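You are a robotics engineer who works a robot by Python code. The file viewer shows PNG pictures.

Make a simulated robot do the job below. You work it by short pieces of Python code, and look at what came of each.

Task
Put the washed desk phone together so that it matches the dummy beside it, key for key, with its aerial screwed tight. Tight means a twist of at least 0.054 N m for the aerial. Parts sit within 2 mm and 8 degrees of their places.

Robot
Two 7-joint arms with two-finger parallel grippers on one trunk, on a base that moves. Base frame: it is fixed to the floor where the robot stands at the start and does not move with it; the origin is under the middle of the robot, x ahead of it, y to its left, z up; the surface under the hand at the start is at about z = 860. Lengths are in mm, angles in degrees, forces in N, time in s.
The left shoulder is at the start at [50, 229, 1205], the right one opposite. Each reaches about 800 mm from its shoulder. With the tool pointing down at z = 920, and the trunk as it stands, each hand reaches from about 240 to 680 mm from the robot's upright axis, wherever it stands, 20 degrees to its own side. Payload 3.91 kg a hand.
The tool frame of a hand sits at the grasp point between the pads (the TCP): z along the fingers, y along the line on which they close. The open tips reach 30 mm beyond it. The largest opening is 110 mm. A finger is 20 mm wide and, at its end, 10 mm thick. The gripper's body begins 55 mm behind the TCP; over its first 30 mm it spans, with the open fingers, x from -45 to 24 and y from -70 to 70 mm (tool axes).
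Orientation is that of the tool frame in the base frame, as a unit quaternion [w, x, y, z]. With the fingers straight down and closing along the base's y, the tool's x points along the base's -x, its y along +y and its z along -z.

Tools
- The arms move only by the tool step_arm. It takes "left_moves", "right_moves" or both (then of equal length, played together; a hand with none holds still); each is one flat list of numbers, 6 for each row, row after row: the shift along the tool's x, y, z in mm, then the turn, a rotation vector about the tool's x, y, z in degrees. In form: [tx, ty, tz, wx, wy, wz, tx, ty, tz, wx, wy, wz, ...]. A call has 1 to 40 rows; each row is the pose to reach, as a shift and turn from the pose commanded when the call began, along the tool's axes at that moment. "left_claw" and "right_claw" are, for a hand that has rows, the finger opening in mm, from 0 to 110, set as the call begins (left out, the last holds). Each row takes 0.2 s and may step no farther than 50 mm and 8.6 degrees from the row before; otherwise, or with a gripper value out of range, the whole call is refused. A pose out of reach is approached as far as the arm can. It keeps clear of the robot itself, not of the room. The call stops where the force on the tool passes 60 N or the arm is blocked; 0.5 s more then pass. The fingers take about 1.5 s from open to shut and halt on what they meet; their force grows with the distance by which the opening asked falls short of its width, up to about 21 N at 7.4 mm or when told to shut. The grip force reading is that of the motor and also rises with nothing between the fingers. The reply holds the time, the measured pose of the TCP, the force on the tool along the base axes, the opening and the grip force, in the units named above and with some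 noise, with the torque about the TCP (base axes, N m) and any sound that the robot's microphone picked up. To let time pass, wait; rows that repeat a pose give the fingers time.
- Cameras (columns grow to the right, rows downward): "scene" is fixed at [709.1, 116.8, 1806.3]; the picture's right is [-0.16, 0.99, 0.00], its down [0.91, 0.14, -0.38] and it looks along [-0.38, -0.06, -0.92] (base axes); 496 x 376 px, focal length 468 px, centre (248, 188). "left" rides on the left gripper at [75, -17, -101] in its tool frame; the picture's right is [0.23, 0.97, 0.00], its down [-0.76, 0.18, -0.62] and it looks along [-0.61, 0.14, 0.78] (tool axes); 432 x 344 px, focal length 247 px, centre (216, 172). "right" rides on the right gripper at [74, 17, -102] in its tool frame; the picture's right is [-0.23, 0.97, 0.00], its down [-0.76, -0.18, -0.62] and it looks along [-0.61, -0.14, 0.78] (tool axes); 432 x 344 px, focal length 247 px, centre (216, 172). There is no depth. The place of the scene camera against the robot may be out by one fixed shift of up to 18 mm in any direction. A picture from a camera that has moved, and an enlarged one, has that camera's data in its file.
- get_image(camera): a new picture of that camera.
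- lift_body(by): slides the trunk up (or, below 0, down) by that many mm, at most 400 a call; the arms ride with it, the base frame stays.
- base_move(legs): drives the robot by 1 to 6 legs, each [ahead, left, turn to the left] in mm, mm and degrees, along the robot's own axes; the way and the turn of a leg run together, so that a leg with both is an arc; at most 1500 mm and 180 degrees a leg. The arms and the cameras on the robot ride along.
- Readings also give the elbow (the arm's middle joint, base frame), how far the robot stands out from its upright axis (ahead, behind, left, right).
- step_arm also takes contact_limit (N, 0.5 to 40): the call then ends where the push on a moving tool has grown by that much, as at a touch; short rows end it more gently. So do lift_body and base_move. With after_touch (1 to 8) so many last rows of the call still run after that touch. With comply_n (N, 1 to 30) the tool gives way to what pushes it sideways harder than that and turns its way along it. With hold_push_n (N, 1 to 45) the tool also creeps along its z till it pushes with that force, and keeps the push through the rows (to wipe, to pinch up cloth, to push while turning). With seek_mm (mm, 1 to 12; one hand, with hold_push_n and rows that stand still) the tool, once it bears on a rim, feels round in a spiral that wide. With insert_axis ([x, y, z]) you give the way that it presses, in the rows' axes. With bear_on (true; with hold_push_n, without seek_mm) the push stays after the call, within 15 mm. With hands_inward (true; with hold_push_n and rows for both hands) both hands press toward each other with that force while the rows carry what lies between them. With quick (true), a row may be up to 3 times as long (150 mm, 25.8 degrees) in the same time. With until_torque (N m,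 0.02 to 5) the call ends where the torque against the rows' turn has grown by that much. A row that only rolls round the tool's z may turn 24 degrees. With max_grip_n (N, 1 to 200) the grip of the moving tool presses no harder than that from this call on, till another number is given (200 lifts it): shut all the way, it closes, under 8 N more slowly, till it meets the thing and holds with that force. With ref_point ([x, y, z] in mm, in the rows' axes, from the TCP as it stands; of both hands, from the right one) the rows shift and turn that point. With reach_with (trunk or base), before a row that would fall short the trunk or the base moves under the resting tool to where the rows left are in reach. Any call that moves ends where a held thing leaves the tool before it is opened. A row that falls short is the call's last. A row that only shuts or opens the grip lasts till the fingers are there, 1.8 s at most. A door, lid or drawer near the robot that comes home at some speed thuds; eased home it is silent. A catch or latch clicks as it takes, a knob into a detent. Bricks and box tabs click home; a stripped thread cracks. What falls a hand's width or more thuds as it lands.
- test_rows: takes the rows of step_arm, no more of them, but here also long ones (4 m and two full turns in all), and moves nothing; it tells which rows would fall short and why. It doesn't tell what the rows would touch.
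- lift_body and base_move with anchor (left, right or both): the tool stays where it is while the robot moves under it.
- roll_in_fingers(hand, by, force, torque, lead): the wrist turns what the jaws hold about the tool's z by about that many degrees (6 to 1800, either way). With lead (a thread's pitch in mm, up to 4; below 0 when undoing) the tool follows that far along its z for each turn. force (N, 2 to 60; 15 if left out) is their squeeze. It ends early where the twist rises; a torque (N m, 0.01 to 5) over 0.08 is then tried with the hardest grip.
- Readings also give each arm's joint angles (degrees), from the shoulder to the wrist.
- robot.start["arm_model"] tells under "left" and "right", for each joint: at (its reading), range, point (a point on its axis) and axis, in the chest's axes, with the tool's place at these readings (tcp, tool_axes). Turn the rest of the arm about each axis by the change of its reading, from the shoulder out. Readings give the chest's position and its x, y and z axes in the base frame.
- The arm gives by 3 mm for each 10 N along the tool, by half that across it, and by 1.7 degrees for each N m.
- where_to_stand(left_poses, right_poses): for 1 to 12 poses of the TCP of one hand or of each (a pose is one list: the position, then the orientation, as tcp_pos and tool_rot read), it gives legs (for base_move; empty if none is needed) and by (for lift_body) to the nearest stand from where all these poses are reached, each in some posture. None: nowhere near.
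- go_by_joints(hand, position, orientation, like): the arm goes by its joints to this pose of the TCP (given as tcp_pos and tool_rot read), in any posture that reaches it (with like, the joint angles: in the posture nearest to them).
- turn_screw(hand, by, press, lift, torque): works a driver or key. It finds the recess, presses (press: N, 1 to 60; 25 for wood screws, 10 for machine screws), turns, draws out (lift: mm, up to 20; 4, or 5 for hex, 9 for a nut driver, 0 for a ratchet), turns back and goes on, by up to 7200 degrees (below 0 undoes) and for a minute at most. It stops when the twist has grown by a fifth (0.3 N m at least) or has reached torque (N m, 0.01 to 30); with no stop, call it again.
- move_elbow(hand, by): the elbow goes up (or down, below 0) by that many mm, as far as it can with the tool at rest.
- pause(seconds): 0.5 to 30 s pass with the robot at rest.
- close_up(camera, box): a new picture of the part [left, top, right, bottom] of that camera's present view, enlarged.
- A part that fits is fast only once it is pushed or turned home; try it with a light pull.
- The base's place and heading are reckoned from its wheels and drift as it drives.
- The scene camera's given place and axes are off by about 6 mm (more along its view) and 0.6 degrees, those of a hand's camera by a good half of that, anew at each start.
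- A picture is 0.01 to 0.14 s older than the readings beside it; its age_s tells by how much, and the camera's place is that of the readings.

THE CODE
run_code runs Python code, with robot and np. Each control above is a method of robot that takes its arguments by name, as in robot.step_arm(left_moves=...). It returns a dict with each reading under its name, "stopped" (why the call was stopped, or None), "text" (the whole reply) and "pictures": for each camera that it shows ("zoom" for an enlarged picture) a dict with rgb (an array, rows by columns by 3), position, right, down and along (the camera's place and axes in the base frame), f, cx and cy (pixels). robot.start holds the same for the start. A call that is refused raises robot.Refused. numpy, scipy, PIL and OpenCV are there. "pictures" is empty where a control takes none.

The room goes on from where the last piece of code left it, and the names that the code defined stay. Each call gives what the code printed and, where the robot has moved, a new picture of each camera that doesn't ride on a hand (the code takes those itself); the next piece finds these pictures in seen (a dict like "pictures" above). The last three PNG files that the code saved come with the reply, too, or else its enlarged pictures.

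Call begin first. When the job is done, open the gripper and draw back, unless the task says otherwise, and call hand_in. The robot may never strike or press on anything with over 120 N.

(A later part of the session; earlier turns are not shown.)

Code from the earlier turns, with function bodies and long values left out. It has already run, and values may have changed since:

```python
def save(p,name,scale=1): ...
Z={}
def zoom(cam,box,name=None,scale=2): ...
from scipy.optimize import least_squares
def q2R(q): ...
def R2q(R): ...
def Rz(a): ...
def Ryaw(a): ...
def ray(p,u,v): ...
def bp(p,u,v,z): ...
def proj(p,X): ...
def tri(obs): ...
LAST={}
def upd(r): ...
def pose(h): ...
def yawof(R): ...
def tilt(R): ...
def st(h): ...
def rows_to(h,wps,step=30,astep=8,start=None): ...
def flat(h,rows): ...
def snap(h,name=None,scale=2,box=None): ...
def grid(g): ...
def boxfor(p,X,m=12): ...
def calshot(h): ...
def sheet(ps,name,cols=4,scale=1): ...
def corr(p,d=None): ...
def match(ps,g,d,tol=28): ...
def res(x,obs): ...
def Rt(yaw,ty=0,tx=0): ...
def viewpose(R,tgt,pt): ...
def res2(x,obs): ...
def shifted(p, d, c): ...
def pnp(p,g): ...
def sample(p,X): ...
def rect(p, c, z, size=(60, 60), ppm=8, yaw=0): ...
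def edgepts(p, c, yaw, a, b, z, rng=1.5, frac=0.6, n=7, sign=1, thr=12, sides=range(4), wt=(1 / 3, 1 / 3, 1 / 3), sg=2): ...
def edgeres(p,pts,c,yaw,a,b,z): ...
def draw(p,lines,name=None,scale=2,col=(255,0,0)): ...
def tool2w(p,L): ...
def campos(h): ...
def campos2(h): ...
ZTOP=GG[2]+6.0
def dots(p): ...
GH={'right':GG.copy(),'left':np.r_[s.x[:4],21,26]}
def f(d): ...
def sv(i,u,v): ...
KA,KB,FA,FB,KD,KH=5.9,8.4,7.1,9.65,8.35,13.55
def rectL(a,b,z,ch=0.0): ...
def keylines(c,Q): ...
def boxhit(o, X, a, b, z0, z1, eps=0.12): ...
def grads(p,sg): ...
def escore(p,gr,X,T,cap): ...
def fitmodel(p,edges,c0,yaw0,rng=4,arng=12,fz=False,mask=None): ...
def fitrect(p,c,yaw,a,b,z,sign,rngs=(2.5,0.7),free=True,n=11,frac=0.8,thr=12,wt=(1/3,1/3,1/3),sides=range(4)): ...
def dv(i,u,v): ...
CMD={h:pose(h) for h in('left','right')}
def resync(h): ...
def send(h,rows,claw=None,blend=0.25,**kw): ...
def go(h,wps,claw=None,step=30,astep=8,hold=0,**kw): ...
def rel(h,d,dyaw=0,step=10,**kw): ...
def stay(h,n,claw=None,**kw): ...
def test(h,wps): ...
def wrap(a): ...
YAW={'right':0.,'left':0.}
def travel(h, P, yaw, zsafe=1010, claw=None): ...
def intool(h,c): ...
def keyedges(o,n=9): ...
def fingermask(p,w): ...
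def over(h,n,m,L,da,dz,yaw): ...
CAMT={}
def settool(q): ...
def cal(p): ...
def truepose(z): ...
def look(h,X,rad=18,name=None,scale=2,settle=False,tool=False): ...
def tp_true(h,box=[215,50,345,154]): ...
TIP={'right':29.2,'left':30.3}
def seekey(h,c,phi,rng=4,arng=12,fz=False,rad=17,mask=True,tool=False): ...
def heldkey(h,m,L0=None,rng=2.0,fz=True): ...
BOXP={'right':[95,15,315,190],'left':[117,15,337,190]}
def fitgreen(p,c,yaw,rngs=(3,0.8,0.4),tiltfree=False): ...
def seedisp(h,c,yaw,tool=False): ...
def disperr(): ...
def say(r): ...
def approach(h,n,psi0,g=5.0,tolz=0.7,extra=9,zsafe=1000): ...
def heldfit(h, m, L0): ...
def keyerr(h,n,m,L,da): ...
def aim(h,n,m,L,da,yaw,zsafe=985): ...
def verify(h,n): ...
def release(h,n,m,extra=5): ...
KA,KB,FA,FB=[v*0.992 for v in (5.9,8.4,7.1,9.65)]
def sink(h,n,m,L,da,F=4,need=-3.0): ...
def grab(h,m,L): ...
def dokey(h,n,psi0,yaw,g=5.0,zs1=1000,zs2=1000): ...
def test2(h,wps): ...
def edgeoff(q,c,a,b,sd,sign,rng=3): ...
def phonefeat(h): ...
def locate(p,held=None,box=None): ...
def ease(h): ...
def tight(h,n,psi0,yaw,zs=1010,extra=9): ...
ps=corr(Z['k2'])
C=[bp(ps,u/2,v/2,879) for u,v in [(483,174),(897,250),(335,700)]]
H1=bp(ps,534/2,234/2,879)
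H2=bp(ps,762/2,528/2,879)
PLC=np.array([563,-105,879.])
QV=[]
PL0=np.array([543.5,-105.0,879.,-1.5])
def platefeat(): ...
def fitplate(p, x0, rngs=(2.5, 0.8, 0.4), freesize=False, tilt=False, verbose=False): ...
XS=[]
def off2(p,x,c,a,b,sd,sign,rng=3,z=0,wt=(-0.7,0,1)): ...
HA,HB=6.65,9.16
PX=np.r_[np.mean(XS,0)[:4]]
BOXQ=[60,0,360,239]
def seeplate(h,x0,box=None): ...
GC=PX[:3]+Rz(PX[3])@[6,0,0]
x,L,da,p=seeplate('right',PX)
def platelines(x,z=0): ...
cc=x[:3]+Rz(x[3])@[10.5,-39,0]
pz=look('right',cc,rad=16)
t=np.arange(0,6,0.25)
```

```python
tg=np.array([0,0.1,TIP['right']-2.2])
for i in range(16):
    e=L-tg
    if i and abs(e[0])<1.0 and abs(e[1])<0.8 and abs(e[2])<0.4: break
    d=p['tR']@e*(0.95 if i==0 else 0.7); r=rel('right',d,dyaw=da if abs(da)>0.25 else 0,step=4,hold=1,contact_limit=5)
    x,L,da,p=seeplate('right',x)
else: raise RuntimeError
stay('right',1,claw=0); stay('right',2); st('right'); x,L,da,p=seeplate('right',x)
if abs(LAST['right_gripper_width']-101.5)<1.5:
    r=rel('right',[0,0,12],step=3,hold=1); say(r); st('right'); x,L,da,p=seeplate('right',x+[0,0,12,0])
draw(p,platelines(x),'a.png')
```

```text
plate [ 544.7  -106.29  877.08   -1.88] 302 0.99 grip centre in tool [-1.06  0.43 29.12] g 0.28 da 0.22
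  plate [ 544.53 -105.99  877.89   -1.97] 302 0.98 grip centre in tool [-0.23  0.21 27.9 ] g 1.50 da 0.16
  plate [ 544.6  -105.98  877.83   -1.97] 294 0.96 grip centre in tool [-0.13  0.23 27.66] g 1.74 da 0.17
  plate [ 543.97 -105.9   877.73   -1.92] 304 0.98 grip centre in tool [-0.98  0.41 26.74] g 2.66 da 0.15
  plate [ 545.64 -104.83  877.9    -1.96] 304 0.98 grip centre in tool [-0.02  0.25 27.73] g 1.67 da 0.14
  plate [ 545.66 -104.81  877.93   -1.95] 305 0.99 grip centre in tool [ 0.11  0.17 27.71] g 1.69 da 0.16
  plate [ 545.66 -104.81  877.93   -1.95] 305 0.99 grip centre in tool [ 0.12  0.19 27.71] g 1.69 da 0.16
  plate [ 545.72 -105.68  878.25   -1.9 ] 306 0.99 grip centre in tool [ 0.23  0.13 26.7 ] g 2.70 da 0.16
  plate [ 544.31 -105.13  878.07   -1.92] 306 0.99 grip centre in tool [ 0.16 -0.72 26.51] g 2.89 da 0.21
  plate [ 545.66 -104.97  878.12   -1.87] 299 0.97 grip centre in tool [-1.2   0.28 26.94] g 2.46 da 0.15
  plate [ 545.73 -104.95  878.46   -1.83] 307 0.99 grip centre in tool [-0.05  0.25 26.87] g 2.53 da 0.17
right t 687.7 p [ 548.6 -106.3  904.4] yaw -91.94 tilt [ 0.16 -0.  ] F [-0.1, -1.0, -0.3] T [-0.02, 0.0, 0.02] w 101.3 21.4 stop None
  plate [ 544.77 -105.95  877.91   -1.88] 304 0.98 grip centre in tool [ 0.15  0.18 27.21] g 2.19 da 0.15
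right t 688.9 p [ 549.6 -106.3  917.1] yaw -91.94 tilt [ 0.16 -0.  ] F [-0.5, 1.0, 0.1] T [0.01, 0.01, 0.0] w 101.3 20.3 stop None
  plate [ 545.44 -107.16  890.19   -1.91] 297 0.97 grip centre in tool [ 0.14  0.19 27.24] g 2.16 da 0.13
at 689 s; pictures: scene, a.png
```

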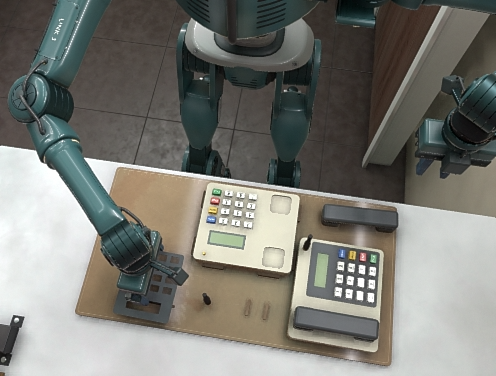

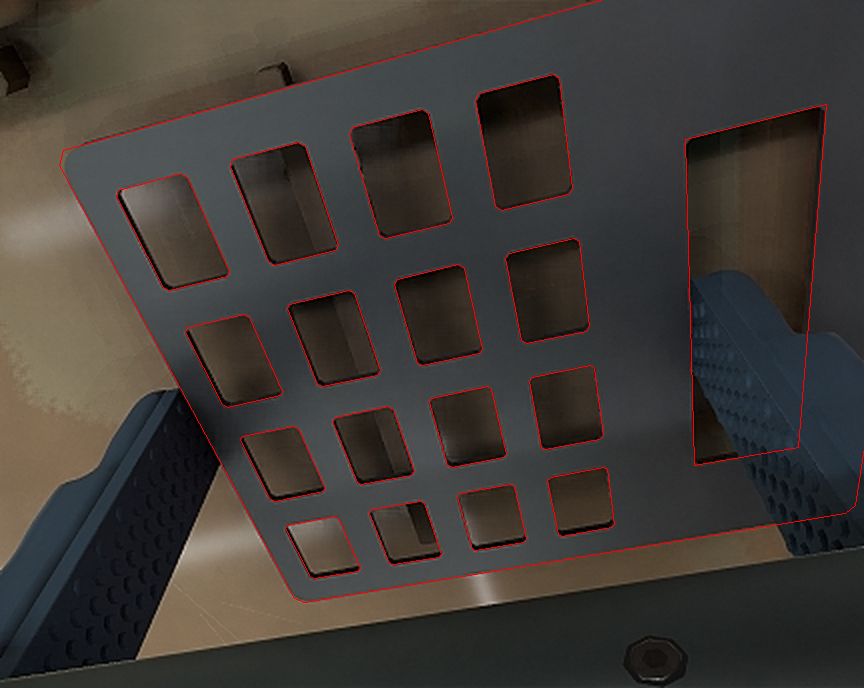

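```python
g=GH['right']; LP=L.copy(); dap=da; psi=g[3]-90-dap; Rp=Ryaw(psi); PT_=3.0
SP=g[:3]+Rz(g[3])@[6,0,0]+[0,0,6+PT_]   # grip centre on the top face when seated
P=SP-Rp@LP; print(P)
c=CMD['right'][0]
r=go('right',[([c[0],c[1],P[2]+28],CMD['right'][1],10),([P[0],c[1],P[2]+28],Rp,15),(P+[0,0,28],Rp,15),(P+[0,0,11.5],Rp,4)],hold=2); YAW['right']=psi; say(r); st('right')
def keytops(p,pl):
    # fit of the key tops seen through the plate's holes; pl = plate pose in this picture
    g=GH[p['h']]; G=grid(g); zt=g[2]+KH; P_=[];N_=[]
    for k in range(16):
        for nr in ([1,0,0],[0,1,0],[-1,0,0],[0,-1,0]):
            nr=np.array(nr,float); tg=np.array([-nr[1],nr[0],0]); hn,ht=(KA,KB) if nr[0] else (KB,KA)
            for s_ in np.linspace(-0.8,0.8,7): P_.append(Rz(-g[3])@(G[k]-g[:3])+nr*hn+tg*ht*s_); N_.append(tg)
    P_=np.array(P_);N_=np.array(N_); c0=g[:3]+[0,0,KH]
    def mask(X):
        ok=np.ones(len(X),bool); o=p['position']
        for z in (pl[2],pl[2]-2.2):
            Y=(o+(X-o)*((z-o[2])/(X[:,2]-o[2]))[:,None]-pl[:3])@Rz(pl[3]); u=(Y[:,0]+42)%21-10.5; v=(Y[:,1]+52)%26-13
            ok&=(abs(u)<HA-0.6)&(abs(v)<HB-0.6)&(abs(Y[:,0])<42)&(abs(Y[:,1])<52)
        return ok
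    c,a,sc=fitmodel(p,lambda o:(P_,N_),c0,g[3],rng=1.4,arng=0,fz=False,mask=mask)
    return c,a,sc,int(mask(P_@Rz(a).T+c).sum())
def platecheck(name='a.png'):
    p0,R=pose('right'); gc=p0+R@LP; x0=np.r_[gc-Rz(g[3])@[6,0,0],g[3]]
    x,L,da,p=seeplate('right',x0,box=[70,0,310,191]); c,a,sc,n=keytops(p,x)
    print('  keys',c,'%.2f sc %.2f'%(a,sc),n,'plate - keys',x[:2]-c[:2],'yaw %.2f'%(x[3]-a),'plate underside over phone %.2f'%(x[2]-3-ZTOP))
    draw(p,platelines(x)+[(rectL(KA,KB,0,0.8)@Rz(a).T+c+Rz(a)@[cx,cy,0],(0,255,0)) for cx,cy,*_ in platefeat()],name,scale=3)
    return np.r_[x[:2]-c[:2],x[2]-3-ZTOP],x[3]-a
e,ey=platecheck()
```

```text
[395.03  30.58 929.15]
right t 695.3 p [396.4  31.8 940.8] yaw -90.08 tilt [0.16 0.16] F [-1.0, 0.3, -0.3] T [0.0, -0.03, 0.01] w 101.3 20.6 stop None
  plate [391.28  32.96 913.54   0.05] 177 0.82 grip centre in tool [-0.05  0.06 27.26] g 2.14 da 0.28
  keys [390.46  32.19 906.46] -0.13 sc 0.52 231 plate - keys [0.82 0.77] yaw 0.18 plate underside over phone 11.64
at 695 s; pictures: scene, a.png
```

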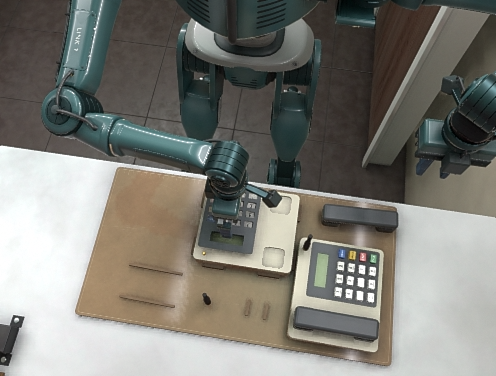

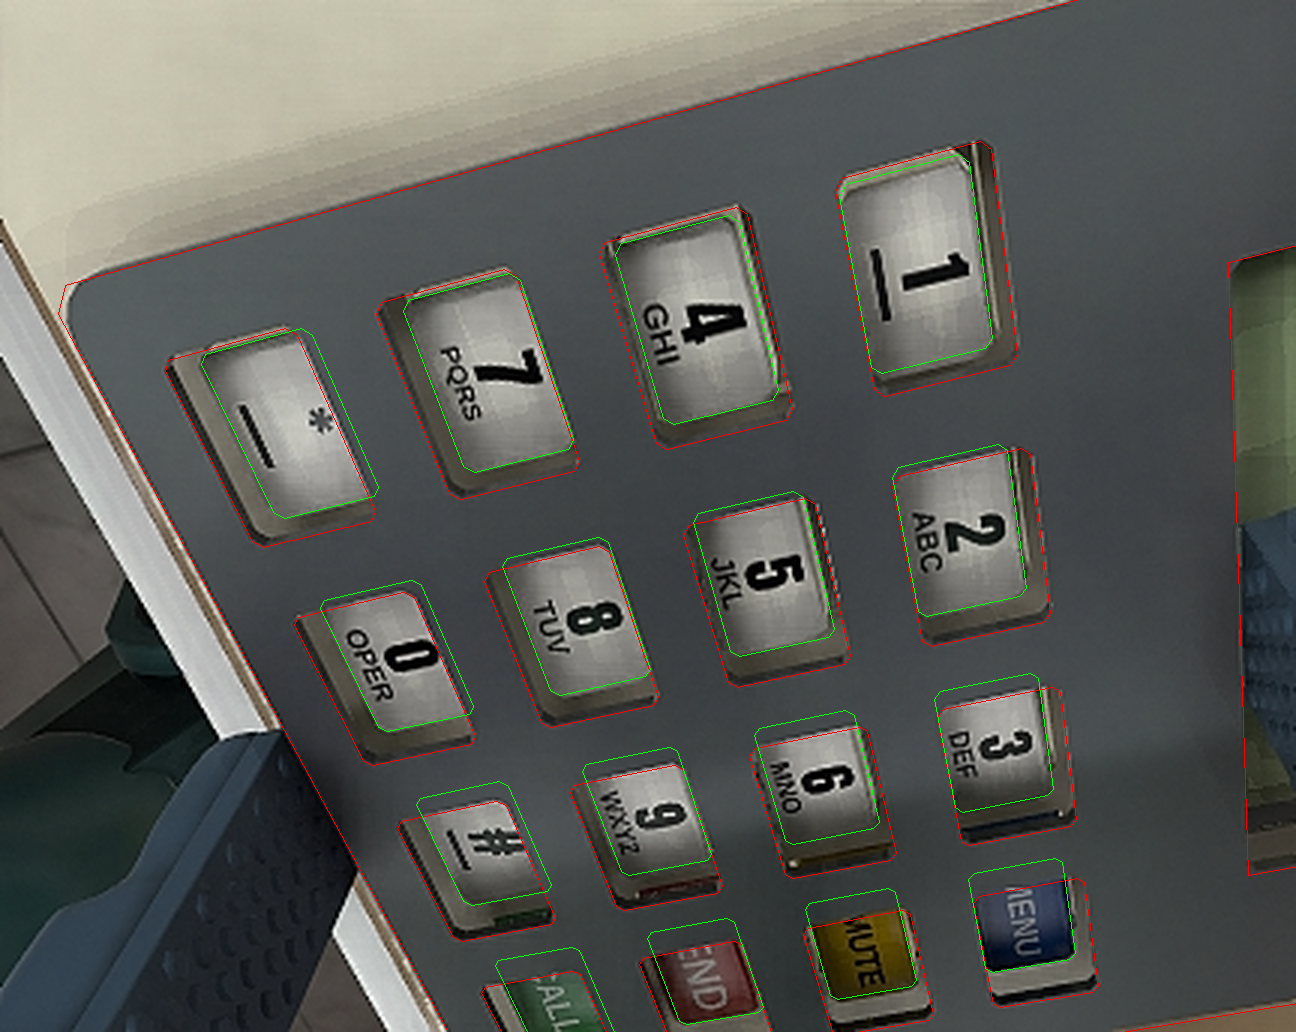

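```python
for i in range(8):
    rel('right',(-e+[0,0,9.2])*(1 if i==0 else 0.7),dyaw=-ey*0.6,hold=1); e,ey=platecheck()
    if abs(e[0])<0.5 and abs(e[1])<0.5: break
r=stay('right',10,hold_push_n=3); say(r); st('right'); e,ey=platecheck()
```

```text
plate [388.84  31.11 911.58   0.08] 170 0.78 grip centre in tool [ 0.23  0.02 27.01] g 2.39 da 0.19
  keys [388.96  31.16 906.46] 0.05 sc 0.64 230 plate - keys [-0.12 -0.05] yaw 0.03 plate underside over phone 9.67
   ['heard: snap']
right t 698.0 p [395.8  30.5 929. ] yaw -90.08 tilt [0.08 0.08] F [-0.3, -0.2, 4.4] T [-0.1, 0.1, 0.06] w 101.3 20.9 stop None
  plate [390.54  30.88 901.09  -0.23] 102 0.73 grip centre in tool [-0.57  0.26 26.38] g 3.02 da -0.01
  keys [390.35  31.88 906.46] -0.54 sc 0.78 179 plate - keys [ 0.19 -1.  ] yaw 0.31 plate underside over phone -0.82
at 698 s; pictures: scene, a.png
```

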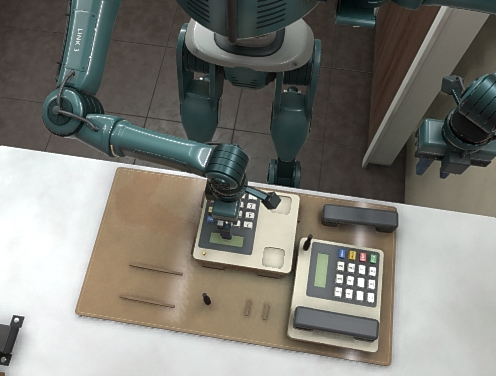

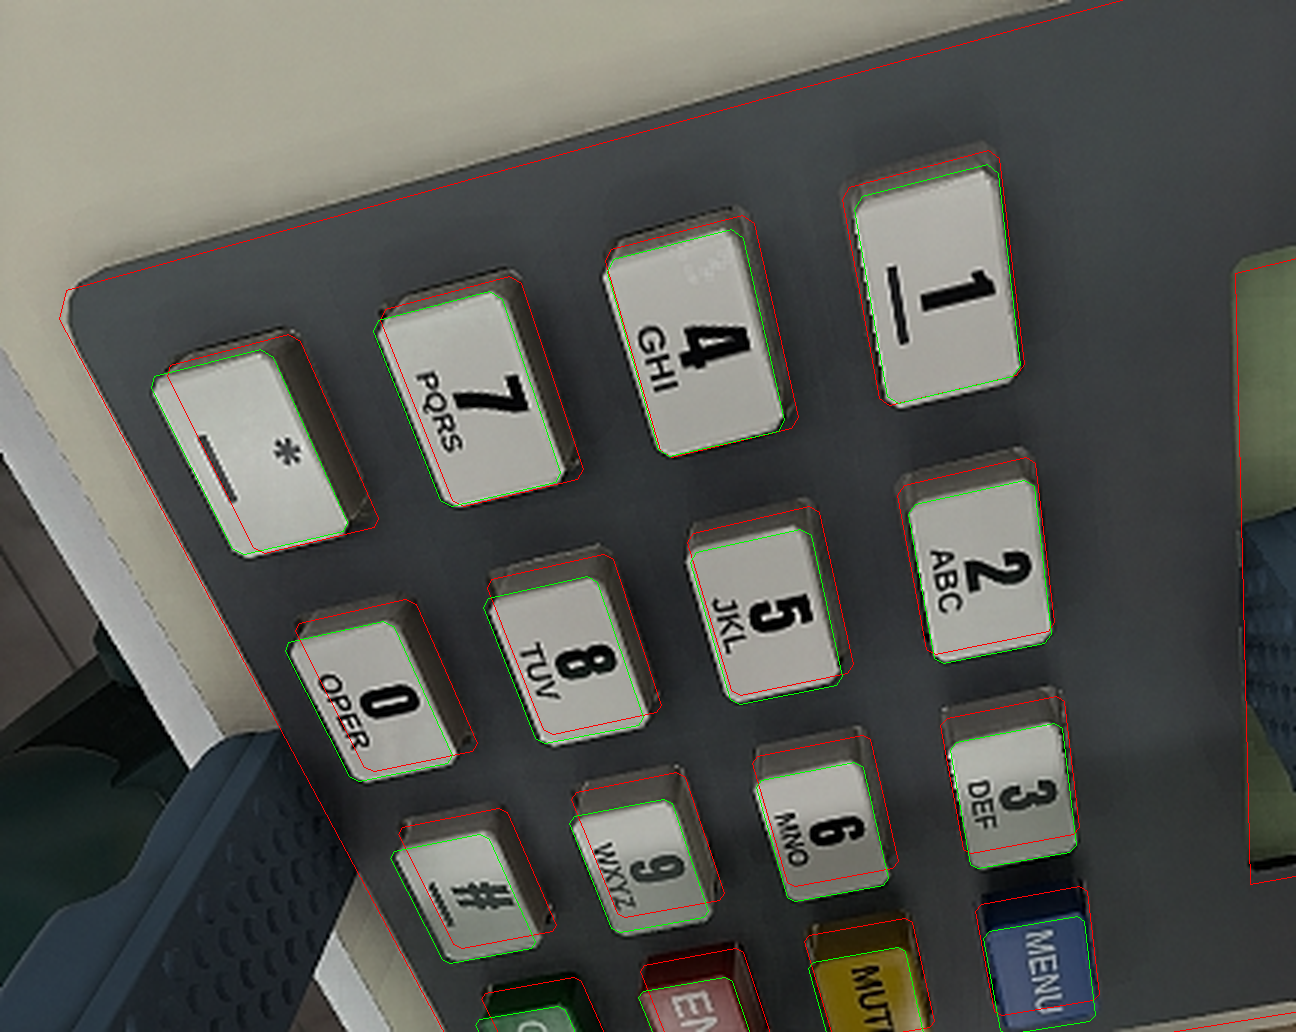

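```python
r=stay('right',7,hold_push_n=8); say(r); st('right')
z0=pose('right')[0][2]
for i in range(5):
    r=rel('right',[0,0,0.7],hold=3); say(r); print(pose('right')[0][2]-z0,r.get('right_mean force'),r['right_ft_torque'])
    if r['right_mean force'][2]<-2.0: break
e,ey=platecheck()
```

```text
['heard: pop']
right t 699.6 p [395.8  30.5 928.9] yaw -90.08 tilt [0.08 0.08] F [-0.4, -2.1, 8.8] T [-0.1, 0.09, 0.03] w 101.3 21.0 stop None
0.0 [0.14, -1.39, 6.35] [-0.05, 0.12, 0.04]
0.0 [0.04, -1.12, 4.27] [-0.06, 0.14, 0.04]
0.0 [0.35, -0.83, 4.34] [-0.06, 0.09, 0.03]
0.0 [0.59, -0.28, 2.38] [-0.05, 0.1, 0.05]
-1.7999999999999545 [0.12, 0.66, 0.05] [0.01, -0.01, 0.01]
  plate [390.93  30.39 902.19  -0.14] 95 0.69 grip centre in tool [ 0.02  0.48 26.74] g 2.66 da -0.01
  keys [390.38  30.88 906.46] -0.22 sc 0.82 192 plate - keys [ 0.55 -0.49] yaw 0.08 plate underside over phone 0.29
at 704 s; pictures: scene, a.png
```

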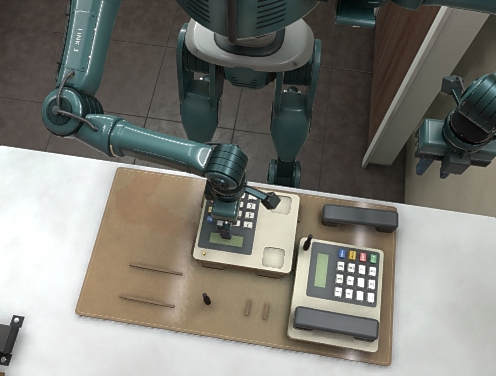

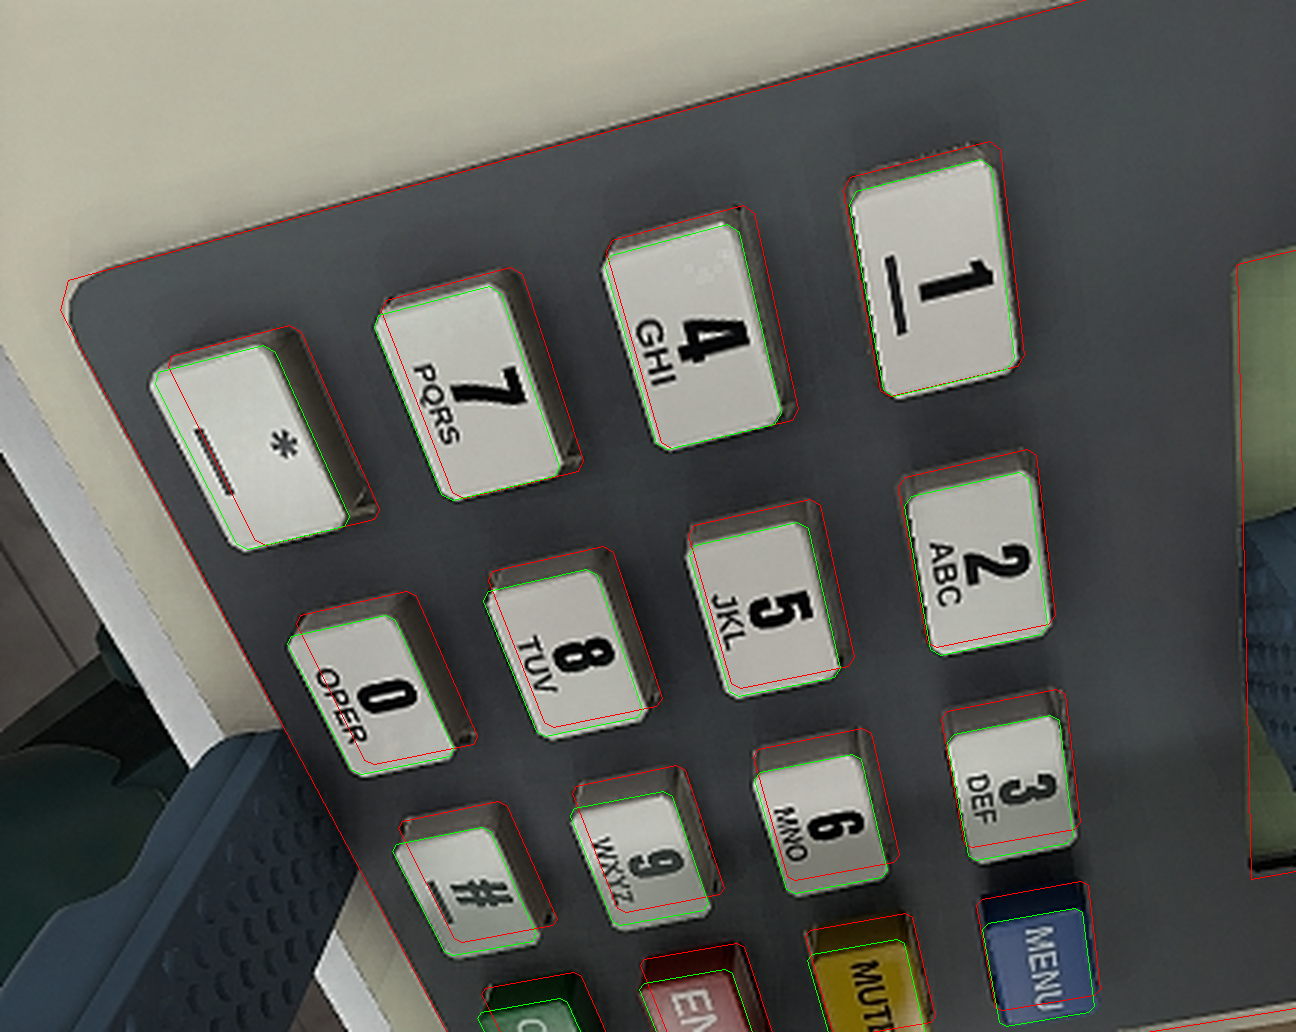

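```python
for i in range(4):
    r=rel('right',[0,0,0.7],hold=3); say(r); print(pose('right')[0][2]-z0,r.get('right_mean force'),r['right_ft_torque'])
    if r['right_mean force'][2]<-2.0: break
e,ey=platecheck()
```

```text
0.8000000000000682 [-0.14, -0.24, 0.03] [0.02, 0.02, -0.02]
0.8000000000000682 [-0.08, 0.3, -0.62] [-0.02, 0.01, -0.02]
0.39999999999997726 [0.07, 0.2, 0.01] [0.0, 0.02, -0.04]
0.39999999999997726 [0.46, 0.02, -0.02] [-0.01, -0.02, -0.03]
  plate [390.15  30.51 902.07  -0.08] 115 0.77 grip centre in tool [-0.32  0.11 27.85] g 1.55 da 0.07
  keys [390.08  31.54 906.46] -0.33 sc 0.88 173 plate - keys [ 0.06 -1.03] yaw 0.25 plate underside over phone 0.16
at 708 s; pictures: scene, a.png
```

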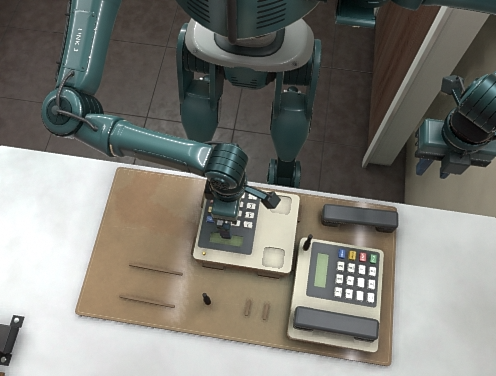

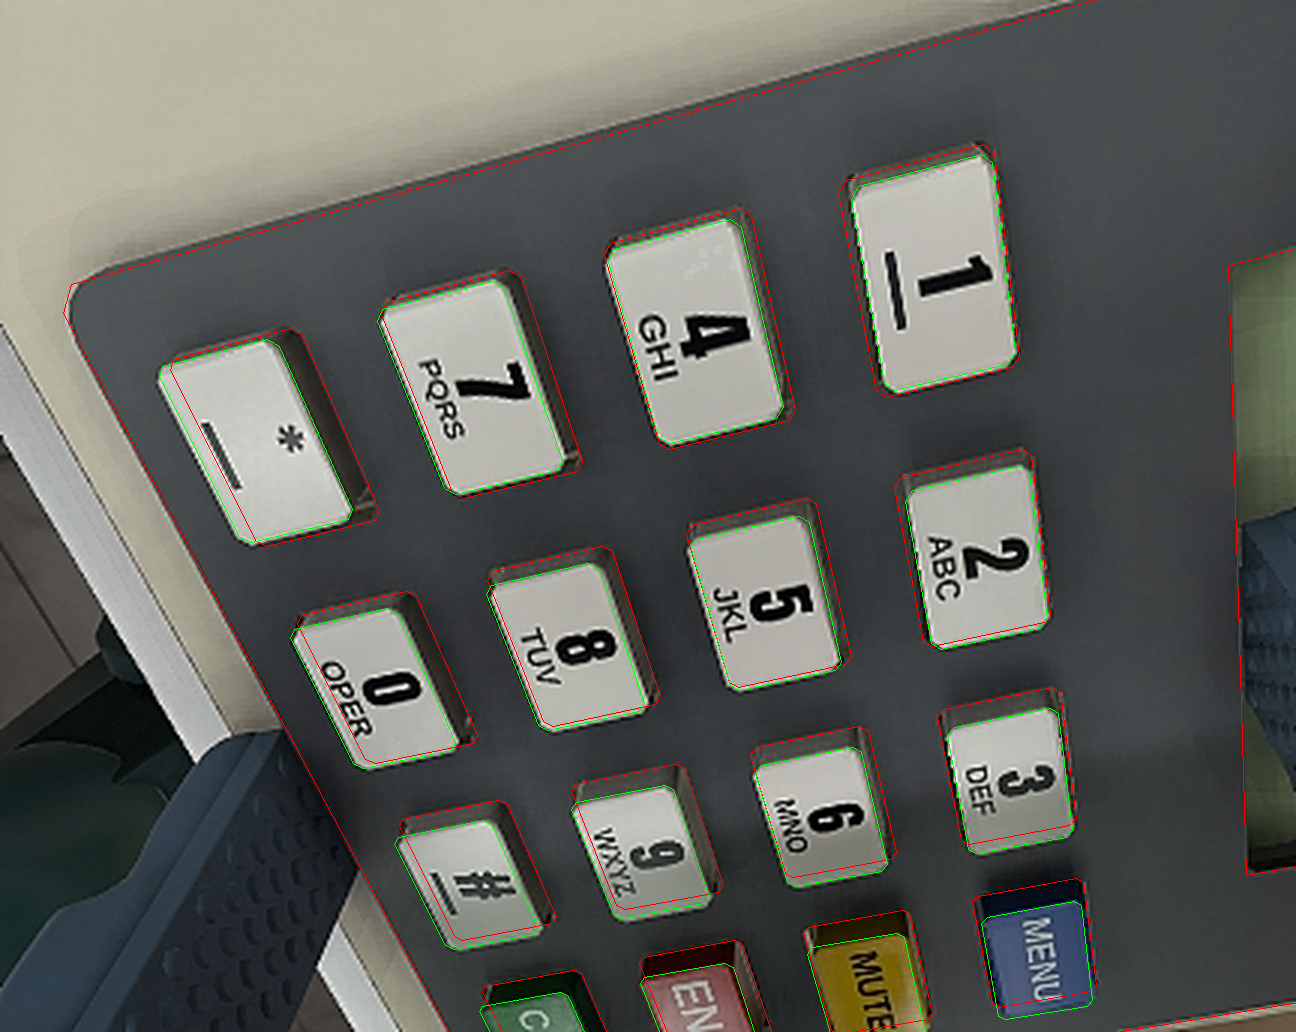

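```python
r=rel('right',[0,0.4,2.5],hold=1); say(r); e,ey=platecheck()
r=stay('right',5,hold_push_n=2.5); say(r); st('right')
r=stay('right',3,claw=107); say(r); st('right')
r=rel('right',[0,0,20],step=5,hold=1); say(r); st('right')
p=snap('right','a.png',box=[60,0,360,239])
```

```text
plate [388.39  31.03 906.11  -0.15] 161 0.72 grip centre in tool [-0.1   0.29 26.85] g 2.55 da 0.05
  keys [388.6   30.48 906.46] -0.05 sc 0.88 212 plate - keys [-0.21  0.55] yaw -0.11 plate underside over phone 4.20
right t 709.7 p [395.6  32.5 928.3] yaw -90.16 tilt [0.08 0.24] F [0.0, 0.5, 0.7] T [0.01, 0.06, -0.02] w 101.3 21.5 stop None
right t 710.6 p [395.6  32.6 928.3] yaw -90.16 tilt [0.   0.32] F [-0.3, 0.2, -0.5] T [0.01, 0.01, -0.02] w 107.6 0.0 stop None
right t 711.8 p [395.3  29.6 946.7] yaw -90.16 tilt [0.08 0.24] F [0.2, -0.3, 0.1] T [0.03, -0.02, -0.02] w 107.6 0.0 stop None
at 712 s; pictures: scene, a.png
```

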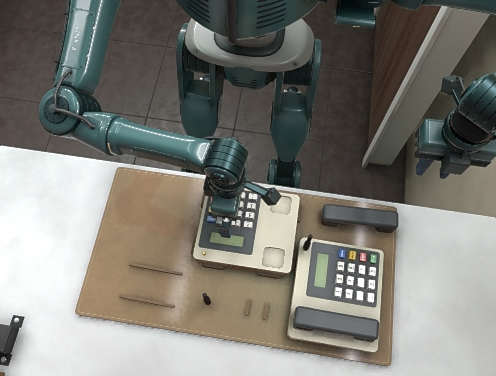

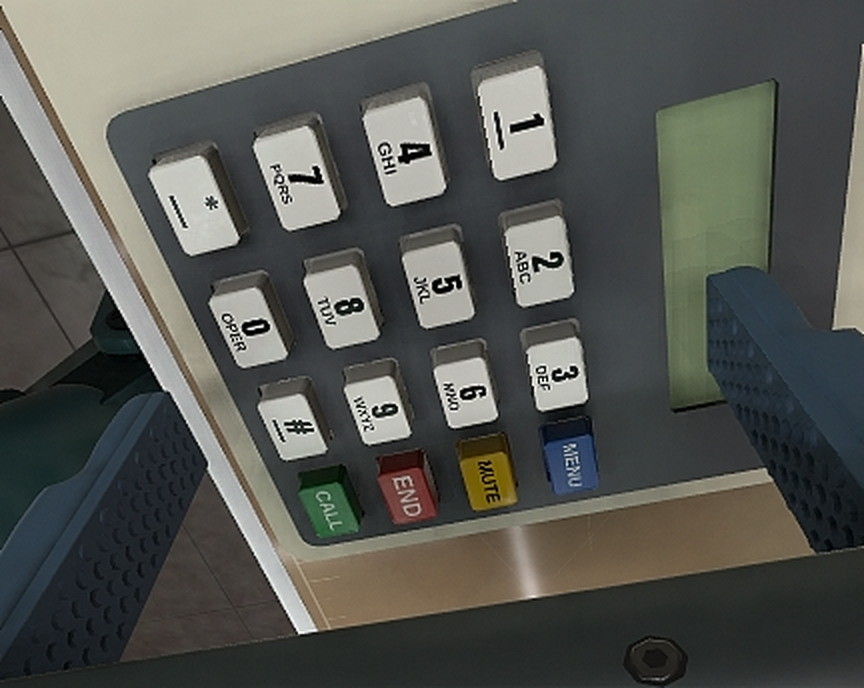

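```python
PB=g[:3]+Rz(g[3])@[49.5,0,0]+[0,0,9]
go('right',[(CMD['right'][0]+[0,0,10],CMD['right'][1])],claw=0)
travel('right',PB+[0,0,TIP['right']+9],g[3],zsafe=960); stay('right',1); st('right')
p=look('right',PB,rad=35); draw(p,[tool2w(p,[[7.7,-10,38.4],[7.7,10,38.4],[-7.7,10,38.4],[-7.7,-10,38.4],[7.7,-10,38.4]])],'a.png')
snapped=False
for F in (3,5,8,12):
    r=stay('right',9,hold_push_n=F); say(r); st('right'); print(r.get('right_mean force'))
    if 'snap' in r['text']: snapped=True; break
r=rel('right',[0,0,20],step=5,hold=1); say(r); st('right')
```

```text
right t 716.5 p [436.8  30.5 939.8] yaw -0.34 tilt [ 0.23 -0.46] F [0.0, 1.2, -0.9] T [-0.05, 0.0, 0.01] w 0.0 15.7 stop None
   ['heard: snap']
right t 718.6 p [438.4  29.1 931.1] yaw -0.46 tilt [ 0.11 -0.34] F [1.3, -1.3, 2.8] T [-0.03, 0.01, -0.04] w 0.0 15.3 stop None
[0.1, -0.06, 0.39]
right t 719.8 p [437.5  31.3 948.5] yaw -0.34 tilt [ 0.23 -0.23] F [-0.3, -0.1, 0.6] T [-0.02, 0.03, 0.03] w 0.0 15.3 stop None
at 720 s; pictures: scene, a.png
```

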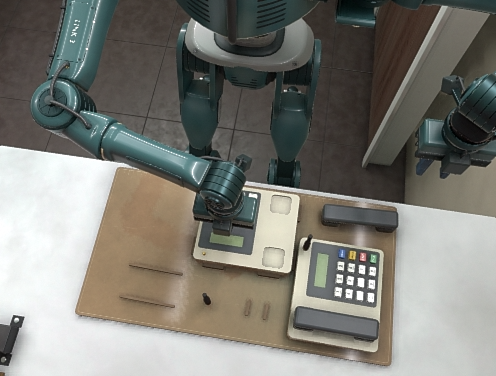

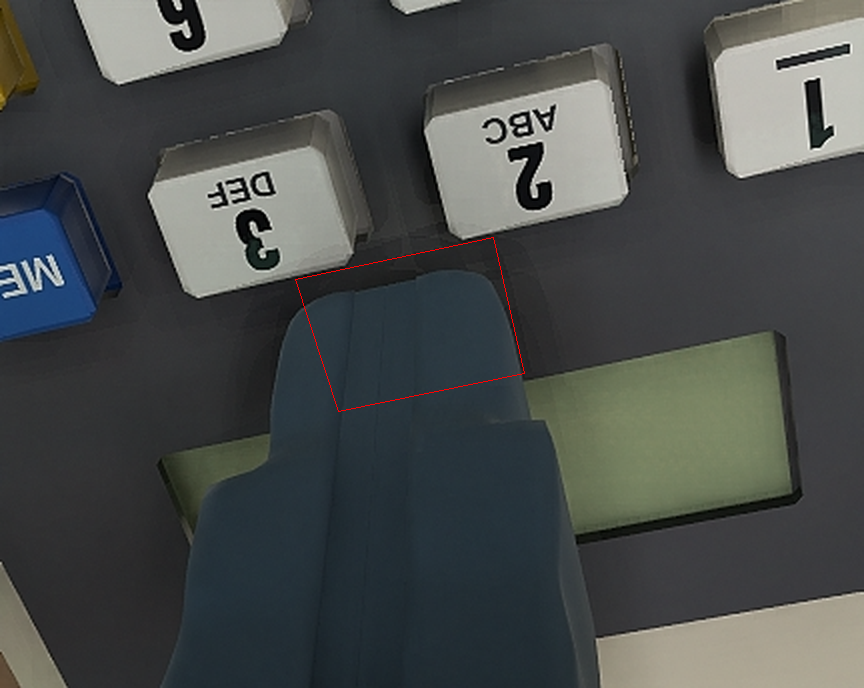

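```python
SOUNDS=[]
def upd(r):
    if 'right_tcp_pos' in r or 'left_tcp_pos' in r: LAST.update({k:v for k,v in r.items() if k not in('pictures',)})
    for l in r.get('text','').split('\n'):
        if l.startswith('heard'): SOUNDS.append((r.get('t'),l)); print('  SOUND',r.get('t'),l)
    return r
AV=[];TV=[]
ST=np.array([493.5,-8.3,902.]); AE=np.array([582,14,905.])
for yaw in (0,-90,-170):
    R=Ryaw(yaw); P=viewpose(R,ST,[5,0,55]); travel('right',P,yaw,zsafe=1020,claw=60); stay('right',2)
    p=cal(snap('right',box=BOXP['right'])); TV.append((look('right',ST,rad=10),p))
for yaw,ty in ((-90,-20),(0,-20)):
    R=Rt(yaw,ty); P=viewpose(R,AE,[5,0,110]); print(P)
    travel('right',[P[0],P[1],1040],yaw,zsafe=1040); go('right',[(P,R)],hold=2); AV.append(look('right',AE,rad=45)); go('right',[([P[0],P[1],1040],Ryaw(yaw))])
sheet([t[0] for t in TV],'a.png',3,1.5); sheet(AV,'b.png',2,2)
save(zoom('scene',[295,225,325,255]),'c.png',1.5)
```

```text
[ 582.     46.92 1010.08]
SHORT [ 581.6   44.9 1026.7] [ 582.     46.92 1010.08] t: 736.7
left_tcp_pos: [329.5, 382.2, 1105.9]
left_tool_rot: [0.0, 0.002, 1.0, -0.001]
left_contact_force: [-0.6, -0.5, -0.8]
left_ft_torque: [-0.02, -0.02, 0.02]
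left_gripper_width: 29.9
left_gripper_force: 0.1
left_joint angles: [79.3, 88.1, -67.0, 123.6, 96.6, -100.5, 35.8]
left_elbow: [80.3, 538.6, 1239.0]
right_tcp_pos: [581.6, 44.9, 1026.7]
right_tool_rot: [0.05, 0.704, 0.706, -0.05]
right_contact_force: [0.2, -0.6, -0.1]
right_ft_torque: [0.01, 0.0, 0.02]
right_gripper_width: 59.9
right_gripper_force: 0.0
right_joint angles: [87.1, -23.7, -85.0, 11.8, -103.2, 93.3, -54.7]
right_elbow: [322.4, -87.2, 1224.4]
right hand out of reach, approached as far as the arm can: row 2 (row 2: joint 2 at its end (1 is at the shoulder); short by 8.0 mm and 5.0 degrees)
right joints allow a turn about the tool's z of: [220.0, -120.0]
trunk travel left (down, up): [-457.0, 46.0]
robot x, y, heading: [0.2, 2.2, 0.0]
stands out: [637.0, 295.0, 601.0, 295.0]
chest position: [0.2, 0.3, 1236.9]
chest axes: [[1.0, 0.0, 0.0], [0.0, 1.0, -0.0003], [0.0, 0.0003, 1.0]]
Traceback (most recent call last):
  File "code68", line 15, in <module>
    travel('right',[P[0],P[1],1040],yaw,zsafe=1040); go('right',[(P,R)],hold=2); AV.append(look('right',AE,rad=45)); go('right',[([P[0],P[1],1040],Ryaw(yaw))])
                                                     ~~^^^^^^^^^^^^^^^^^^^^^^^^
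  File "code26", line 22, in go
    if np.linalg.norm(pose(h)[0]-tgt)>8 and 'hold_push_n' not in kw: print('SHORT',pose(h)[0],tgt,r['text']); raise RuntimeError('short')
                                                                                                              ^^^^^^^^^^^^^^^^^^^^^^^^^^^
RuntimeError: short
at 737 s; pictures: scene, 1543_zoom.png, 1546_zoom.png, 1548_zoom.png
```

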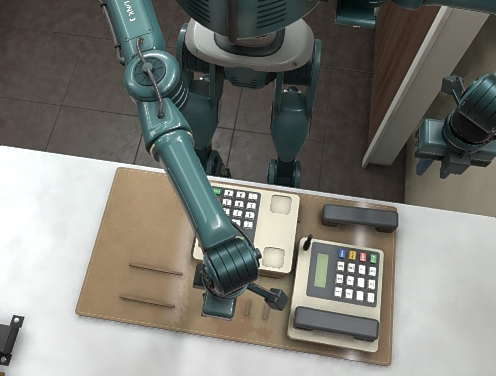

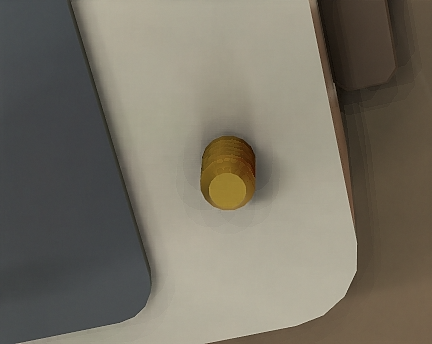

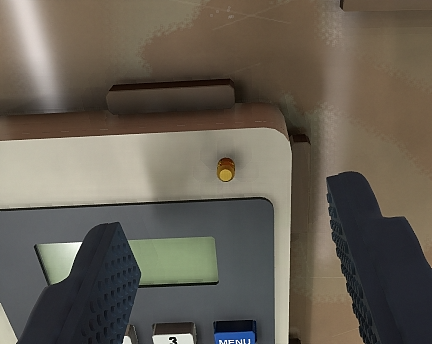

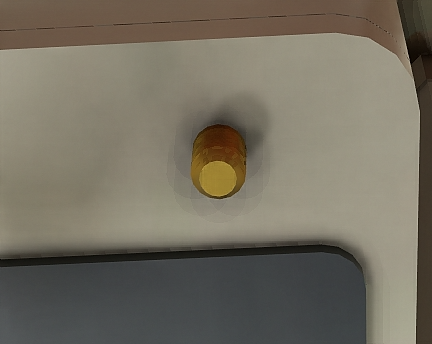

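```python
resync('right'); AV.append(look('right',AE,rad=45))
go('right',[([540,-10,1060],Ryaw(-60)),([520,-10,1060],Ryaw(0))]); YAW['right']=0
r=upd(robot.lift_body(by=-40)); resync('right'); resync('left'); st('right'); st('left'); print(r['chest position'])
R=Rt(0,-15); P=viewpose(R,AE,[5,0,115]); print(P,test('right',[(P,R)]))
go('right',[(P,R)],hold=2); AV.append(look('right',AE,rad=45)); go('right',[([500,-60,1050],Ryaw(0))])
sheet([t[0] for t in TV],'a.png',3,1.5); sheet(AV,'b.png',2,2)
save(zoom('scene',[295,225,325,255]),'c.png',1.5)
```

```text
right t 740.6 p [ 519.3   -6.7 1020.3] yaw -0.23 tilt [-0.11  0.  ] F [-0.3, -0.2, -0.1] T [-0.04, 0.02, -0.01] w 59.9 0.0 stop None
left t 740.6 p [ 329.6  380.2 1067.1] yaw -0.23 tilt [-0.   -0.11] F [0.4, -0.3, 0.8] T [0.0, 0.01, -0.02] w 29.9 0.2 stop None
[-0.4, 0.2, 1198.0]
[ 557.07   14.   1017.38] every row is in reach
at 743 s; pictures: scene, a.png, b.png, c.png
```

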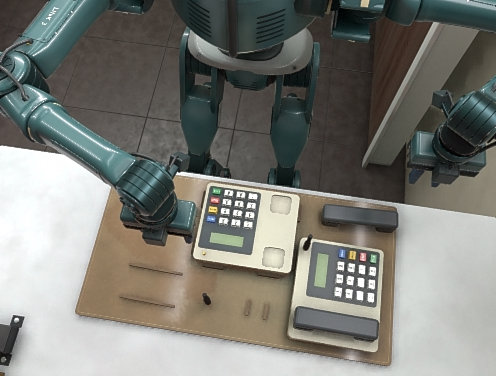

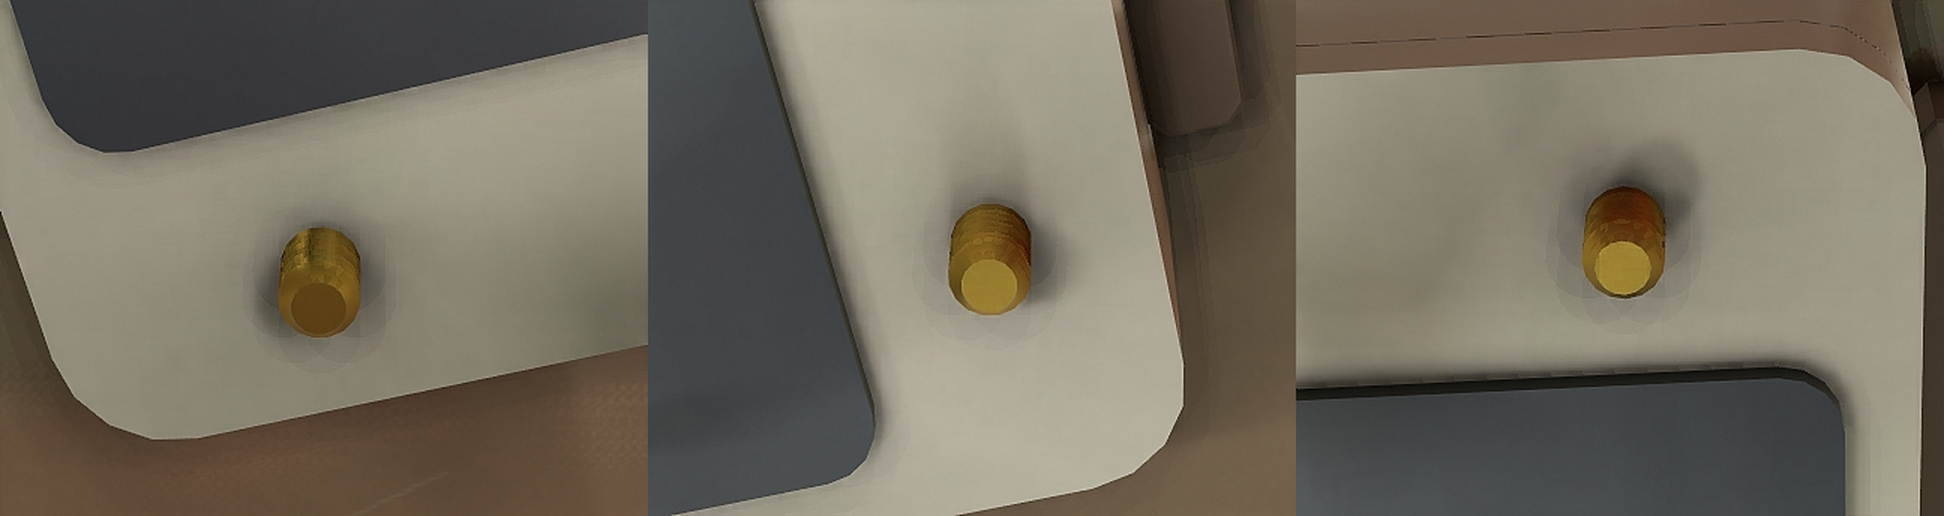

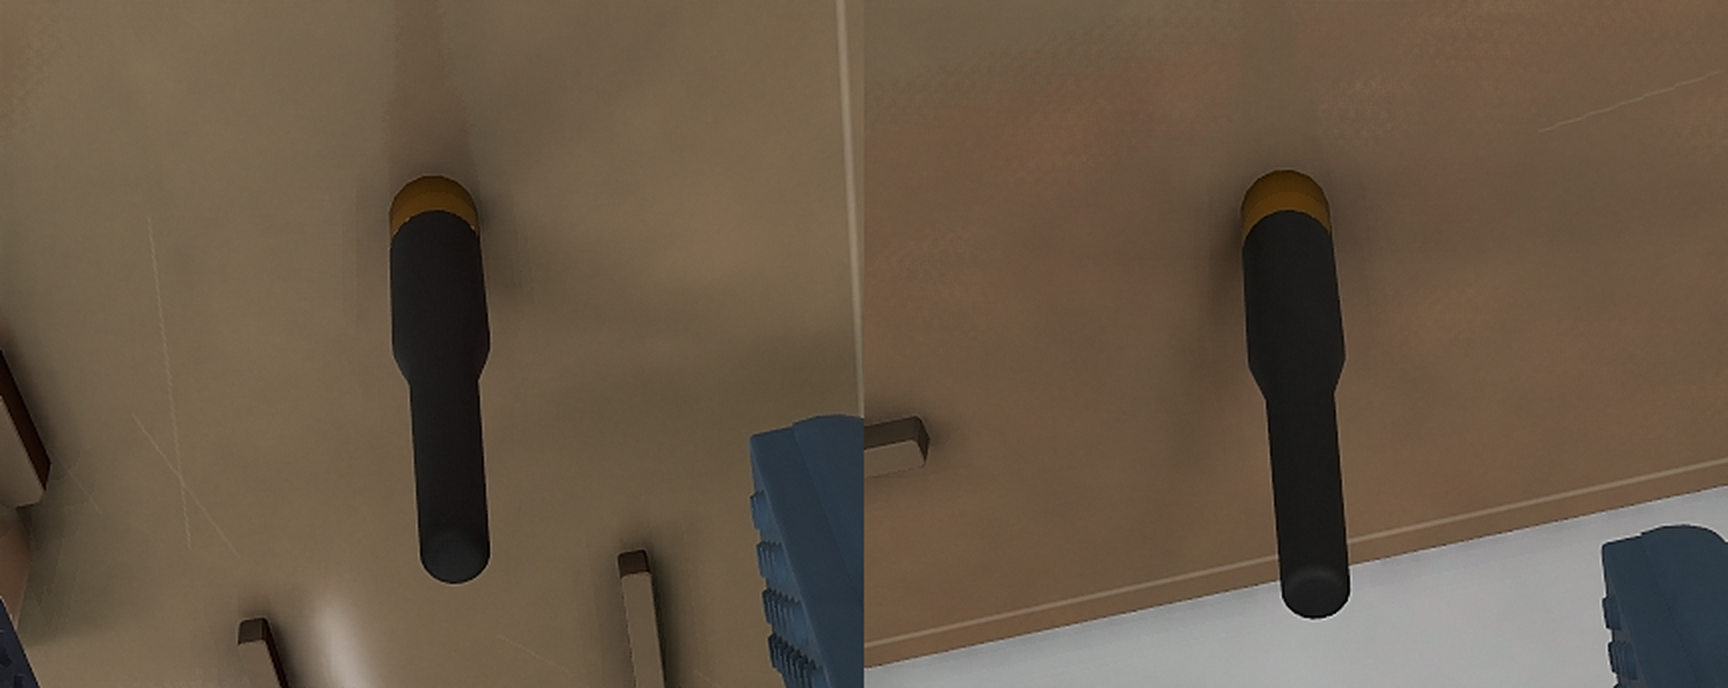

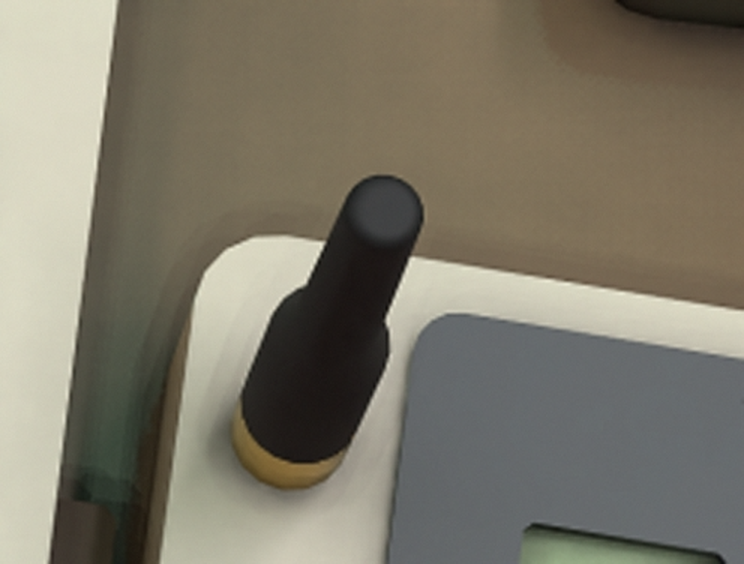

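```python
def tv(i,u,v): return (TV[i][0],u/1.5-432*i,v/1.5)
def av(i,u,v): return (AV[i],u/2-432*i,v/2)
print('stud top',tri([tv(0,318,309),tv(1,989,286),tv(2,1623,268)]))
for i,(u,v,w) in enumerate([(320,226,82),(990,204,83),(1624,186,83)]):
    p=TV[i][0]; X=bp(*tv(i,u,v),ZTOP); dist=(X-p['position'])@p['along']; dia=w/1.5*dist/p['f']; d=X[:2]-p['position'][:2]; print('stud foot',X[:2]+d/np.linalg.norm(d)*dia/2,'dia',dia)
for i,(u,v,w) in enumerate([(433,176,88),(1285,169,88)]):
    p=AV[i]; X=bp(*av(i,u,v),868.7); dist=(X-p['position'])@p['along']; dia=w/2*dist/p['f']; d=X[:2]-p['position'][:2]; c=X[:2]+d/np.linalg.norm(d)*dia/2; print('aerial foot',c,'dia',dia)
    def zat(u,v,r=0):
        o,dd=ray(*av(i,u,v)); t=(np.linalg.norm(c-o[:2])-r)/np.linalg.norm(dd[:2]); return o[2]+t*dd[2]
    pts=[[(437,211,dia/2),(441,352,0),(444,382,0),(455,556,0)],[(1288,210,dia/2),(1296,362,0),(1301,397,0),(1315,592,0)]][i]
    print(' collar top, sleeve top, whip start, tip',[round(zat(*q)-868.7,1) for q in pts])
print(tri([av(0,455,556),av(1,1315,592)]))
```

```text
stud top (array([494.94,  -8.73, 907.07]), [0.28363880947206255, 0.2758952580319551, 0.01070067411723245])
stud foot [495.23  -9.29] dia 6.092304551116778
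stud foot [494.47  -8.74] dia 6.068059200176339
stud foot [494.66  -8.37] dia 6.0615685572861375
aerial foot [583.37  13.56] dia 12.54249155422088
 collar top, sleeve top, whip start, tip [np.float64(11.1), np.float64(38.0), np.float64(45.6), np.float64(83.3)]
aerial foot [583.66  14.25] dia 12.495056273629286
 collar top, sleeve top, whip start, tip [np.float64(11.2), np.float64(37.8), np.float64(45.7), np.float64(83.5)]
(array([583.39,  13.75, 952.35]), [0.09342157986525203, 0.09342157986528152])
at 743 s; pictures: none, as the robot has not moved
```

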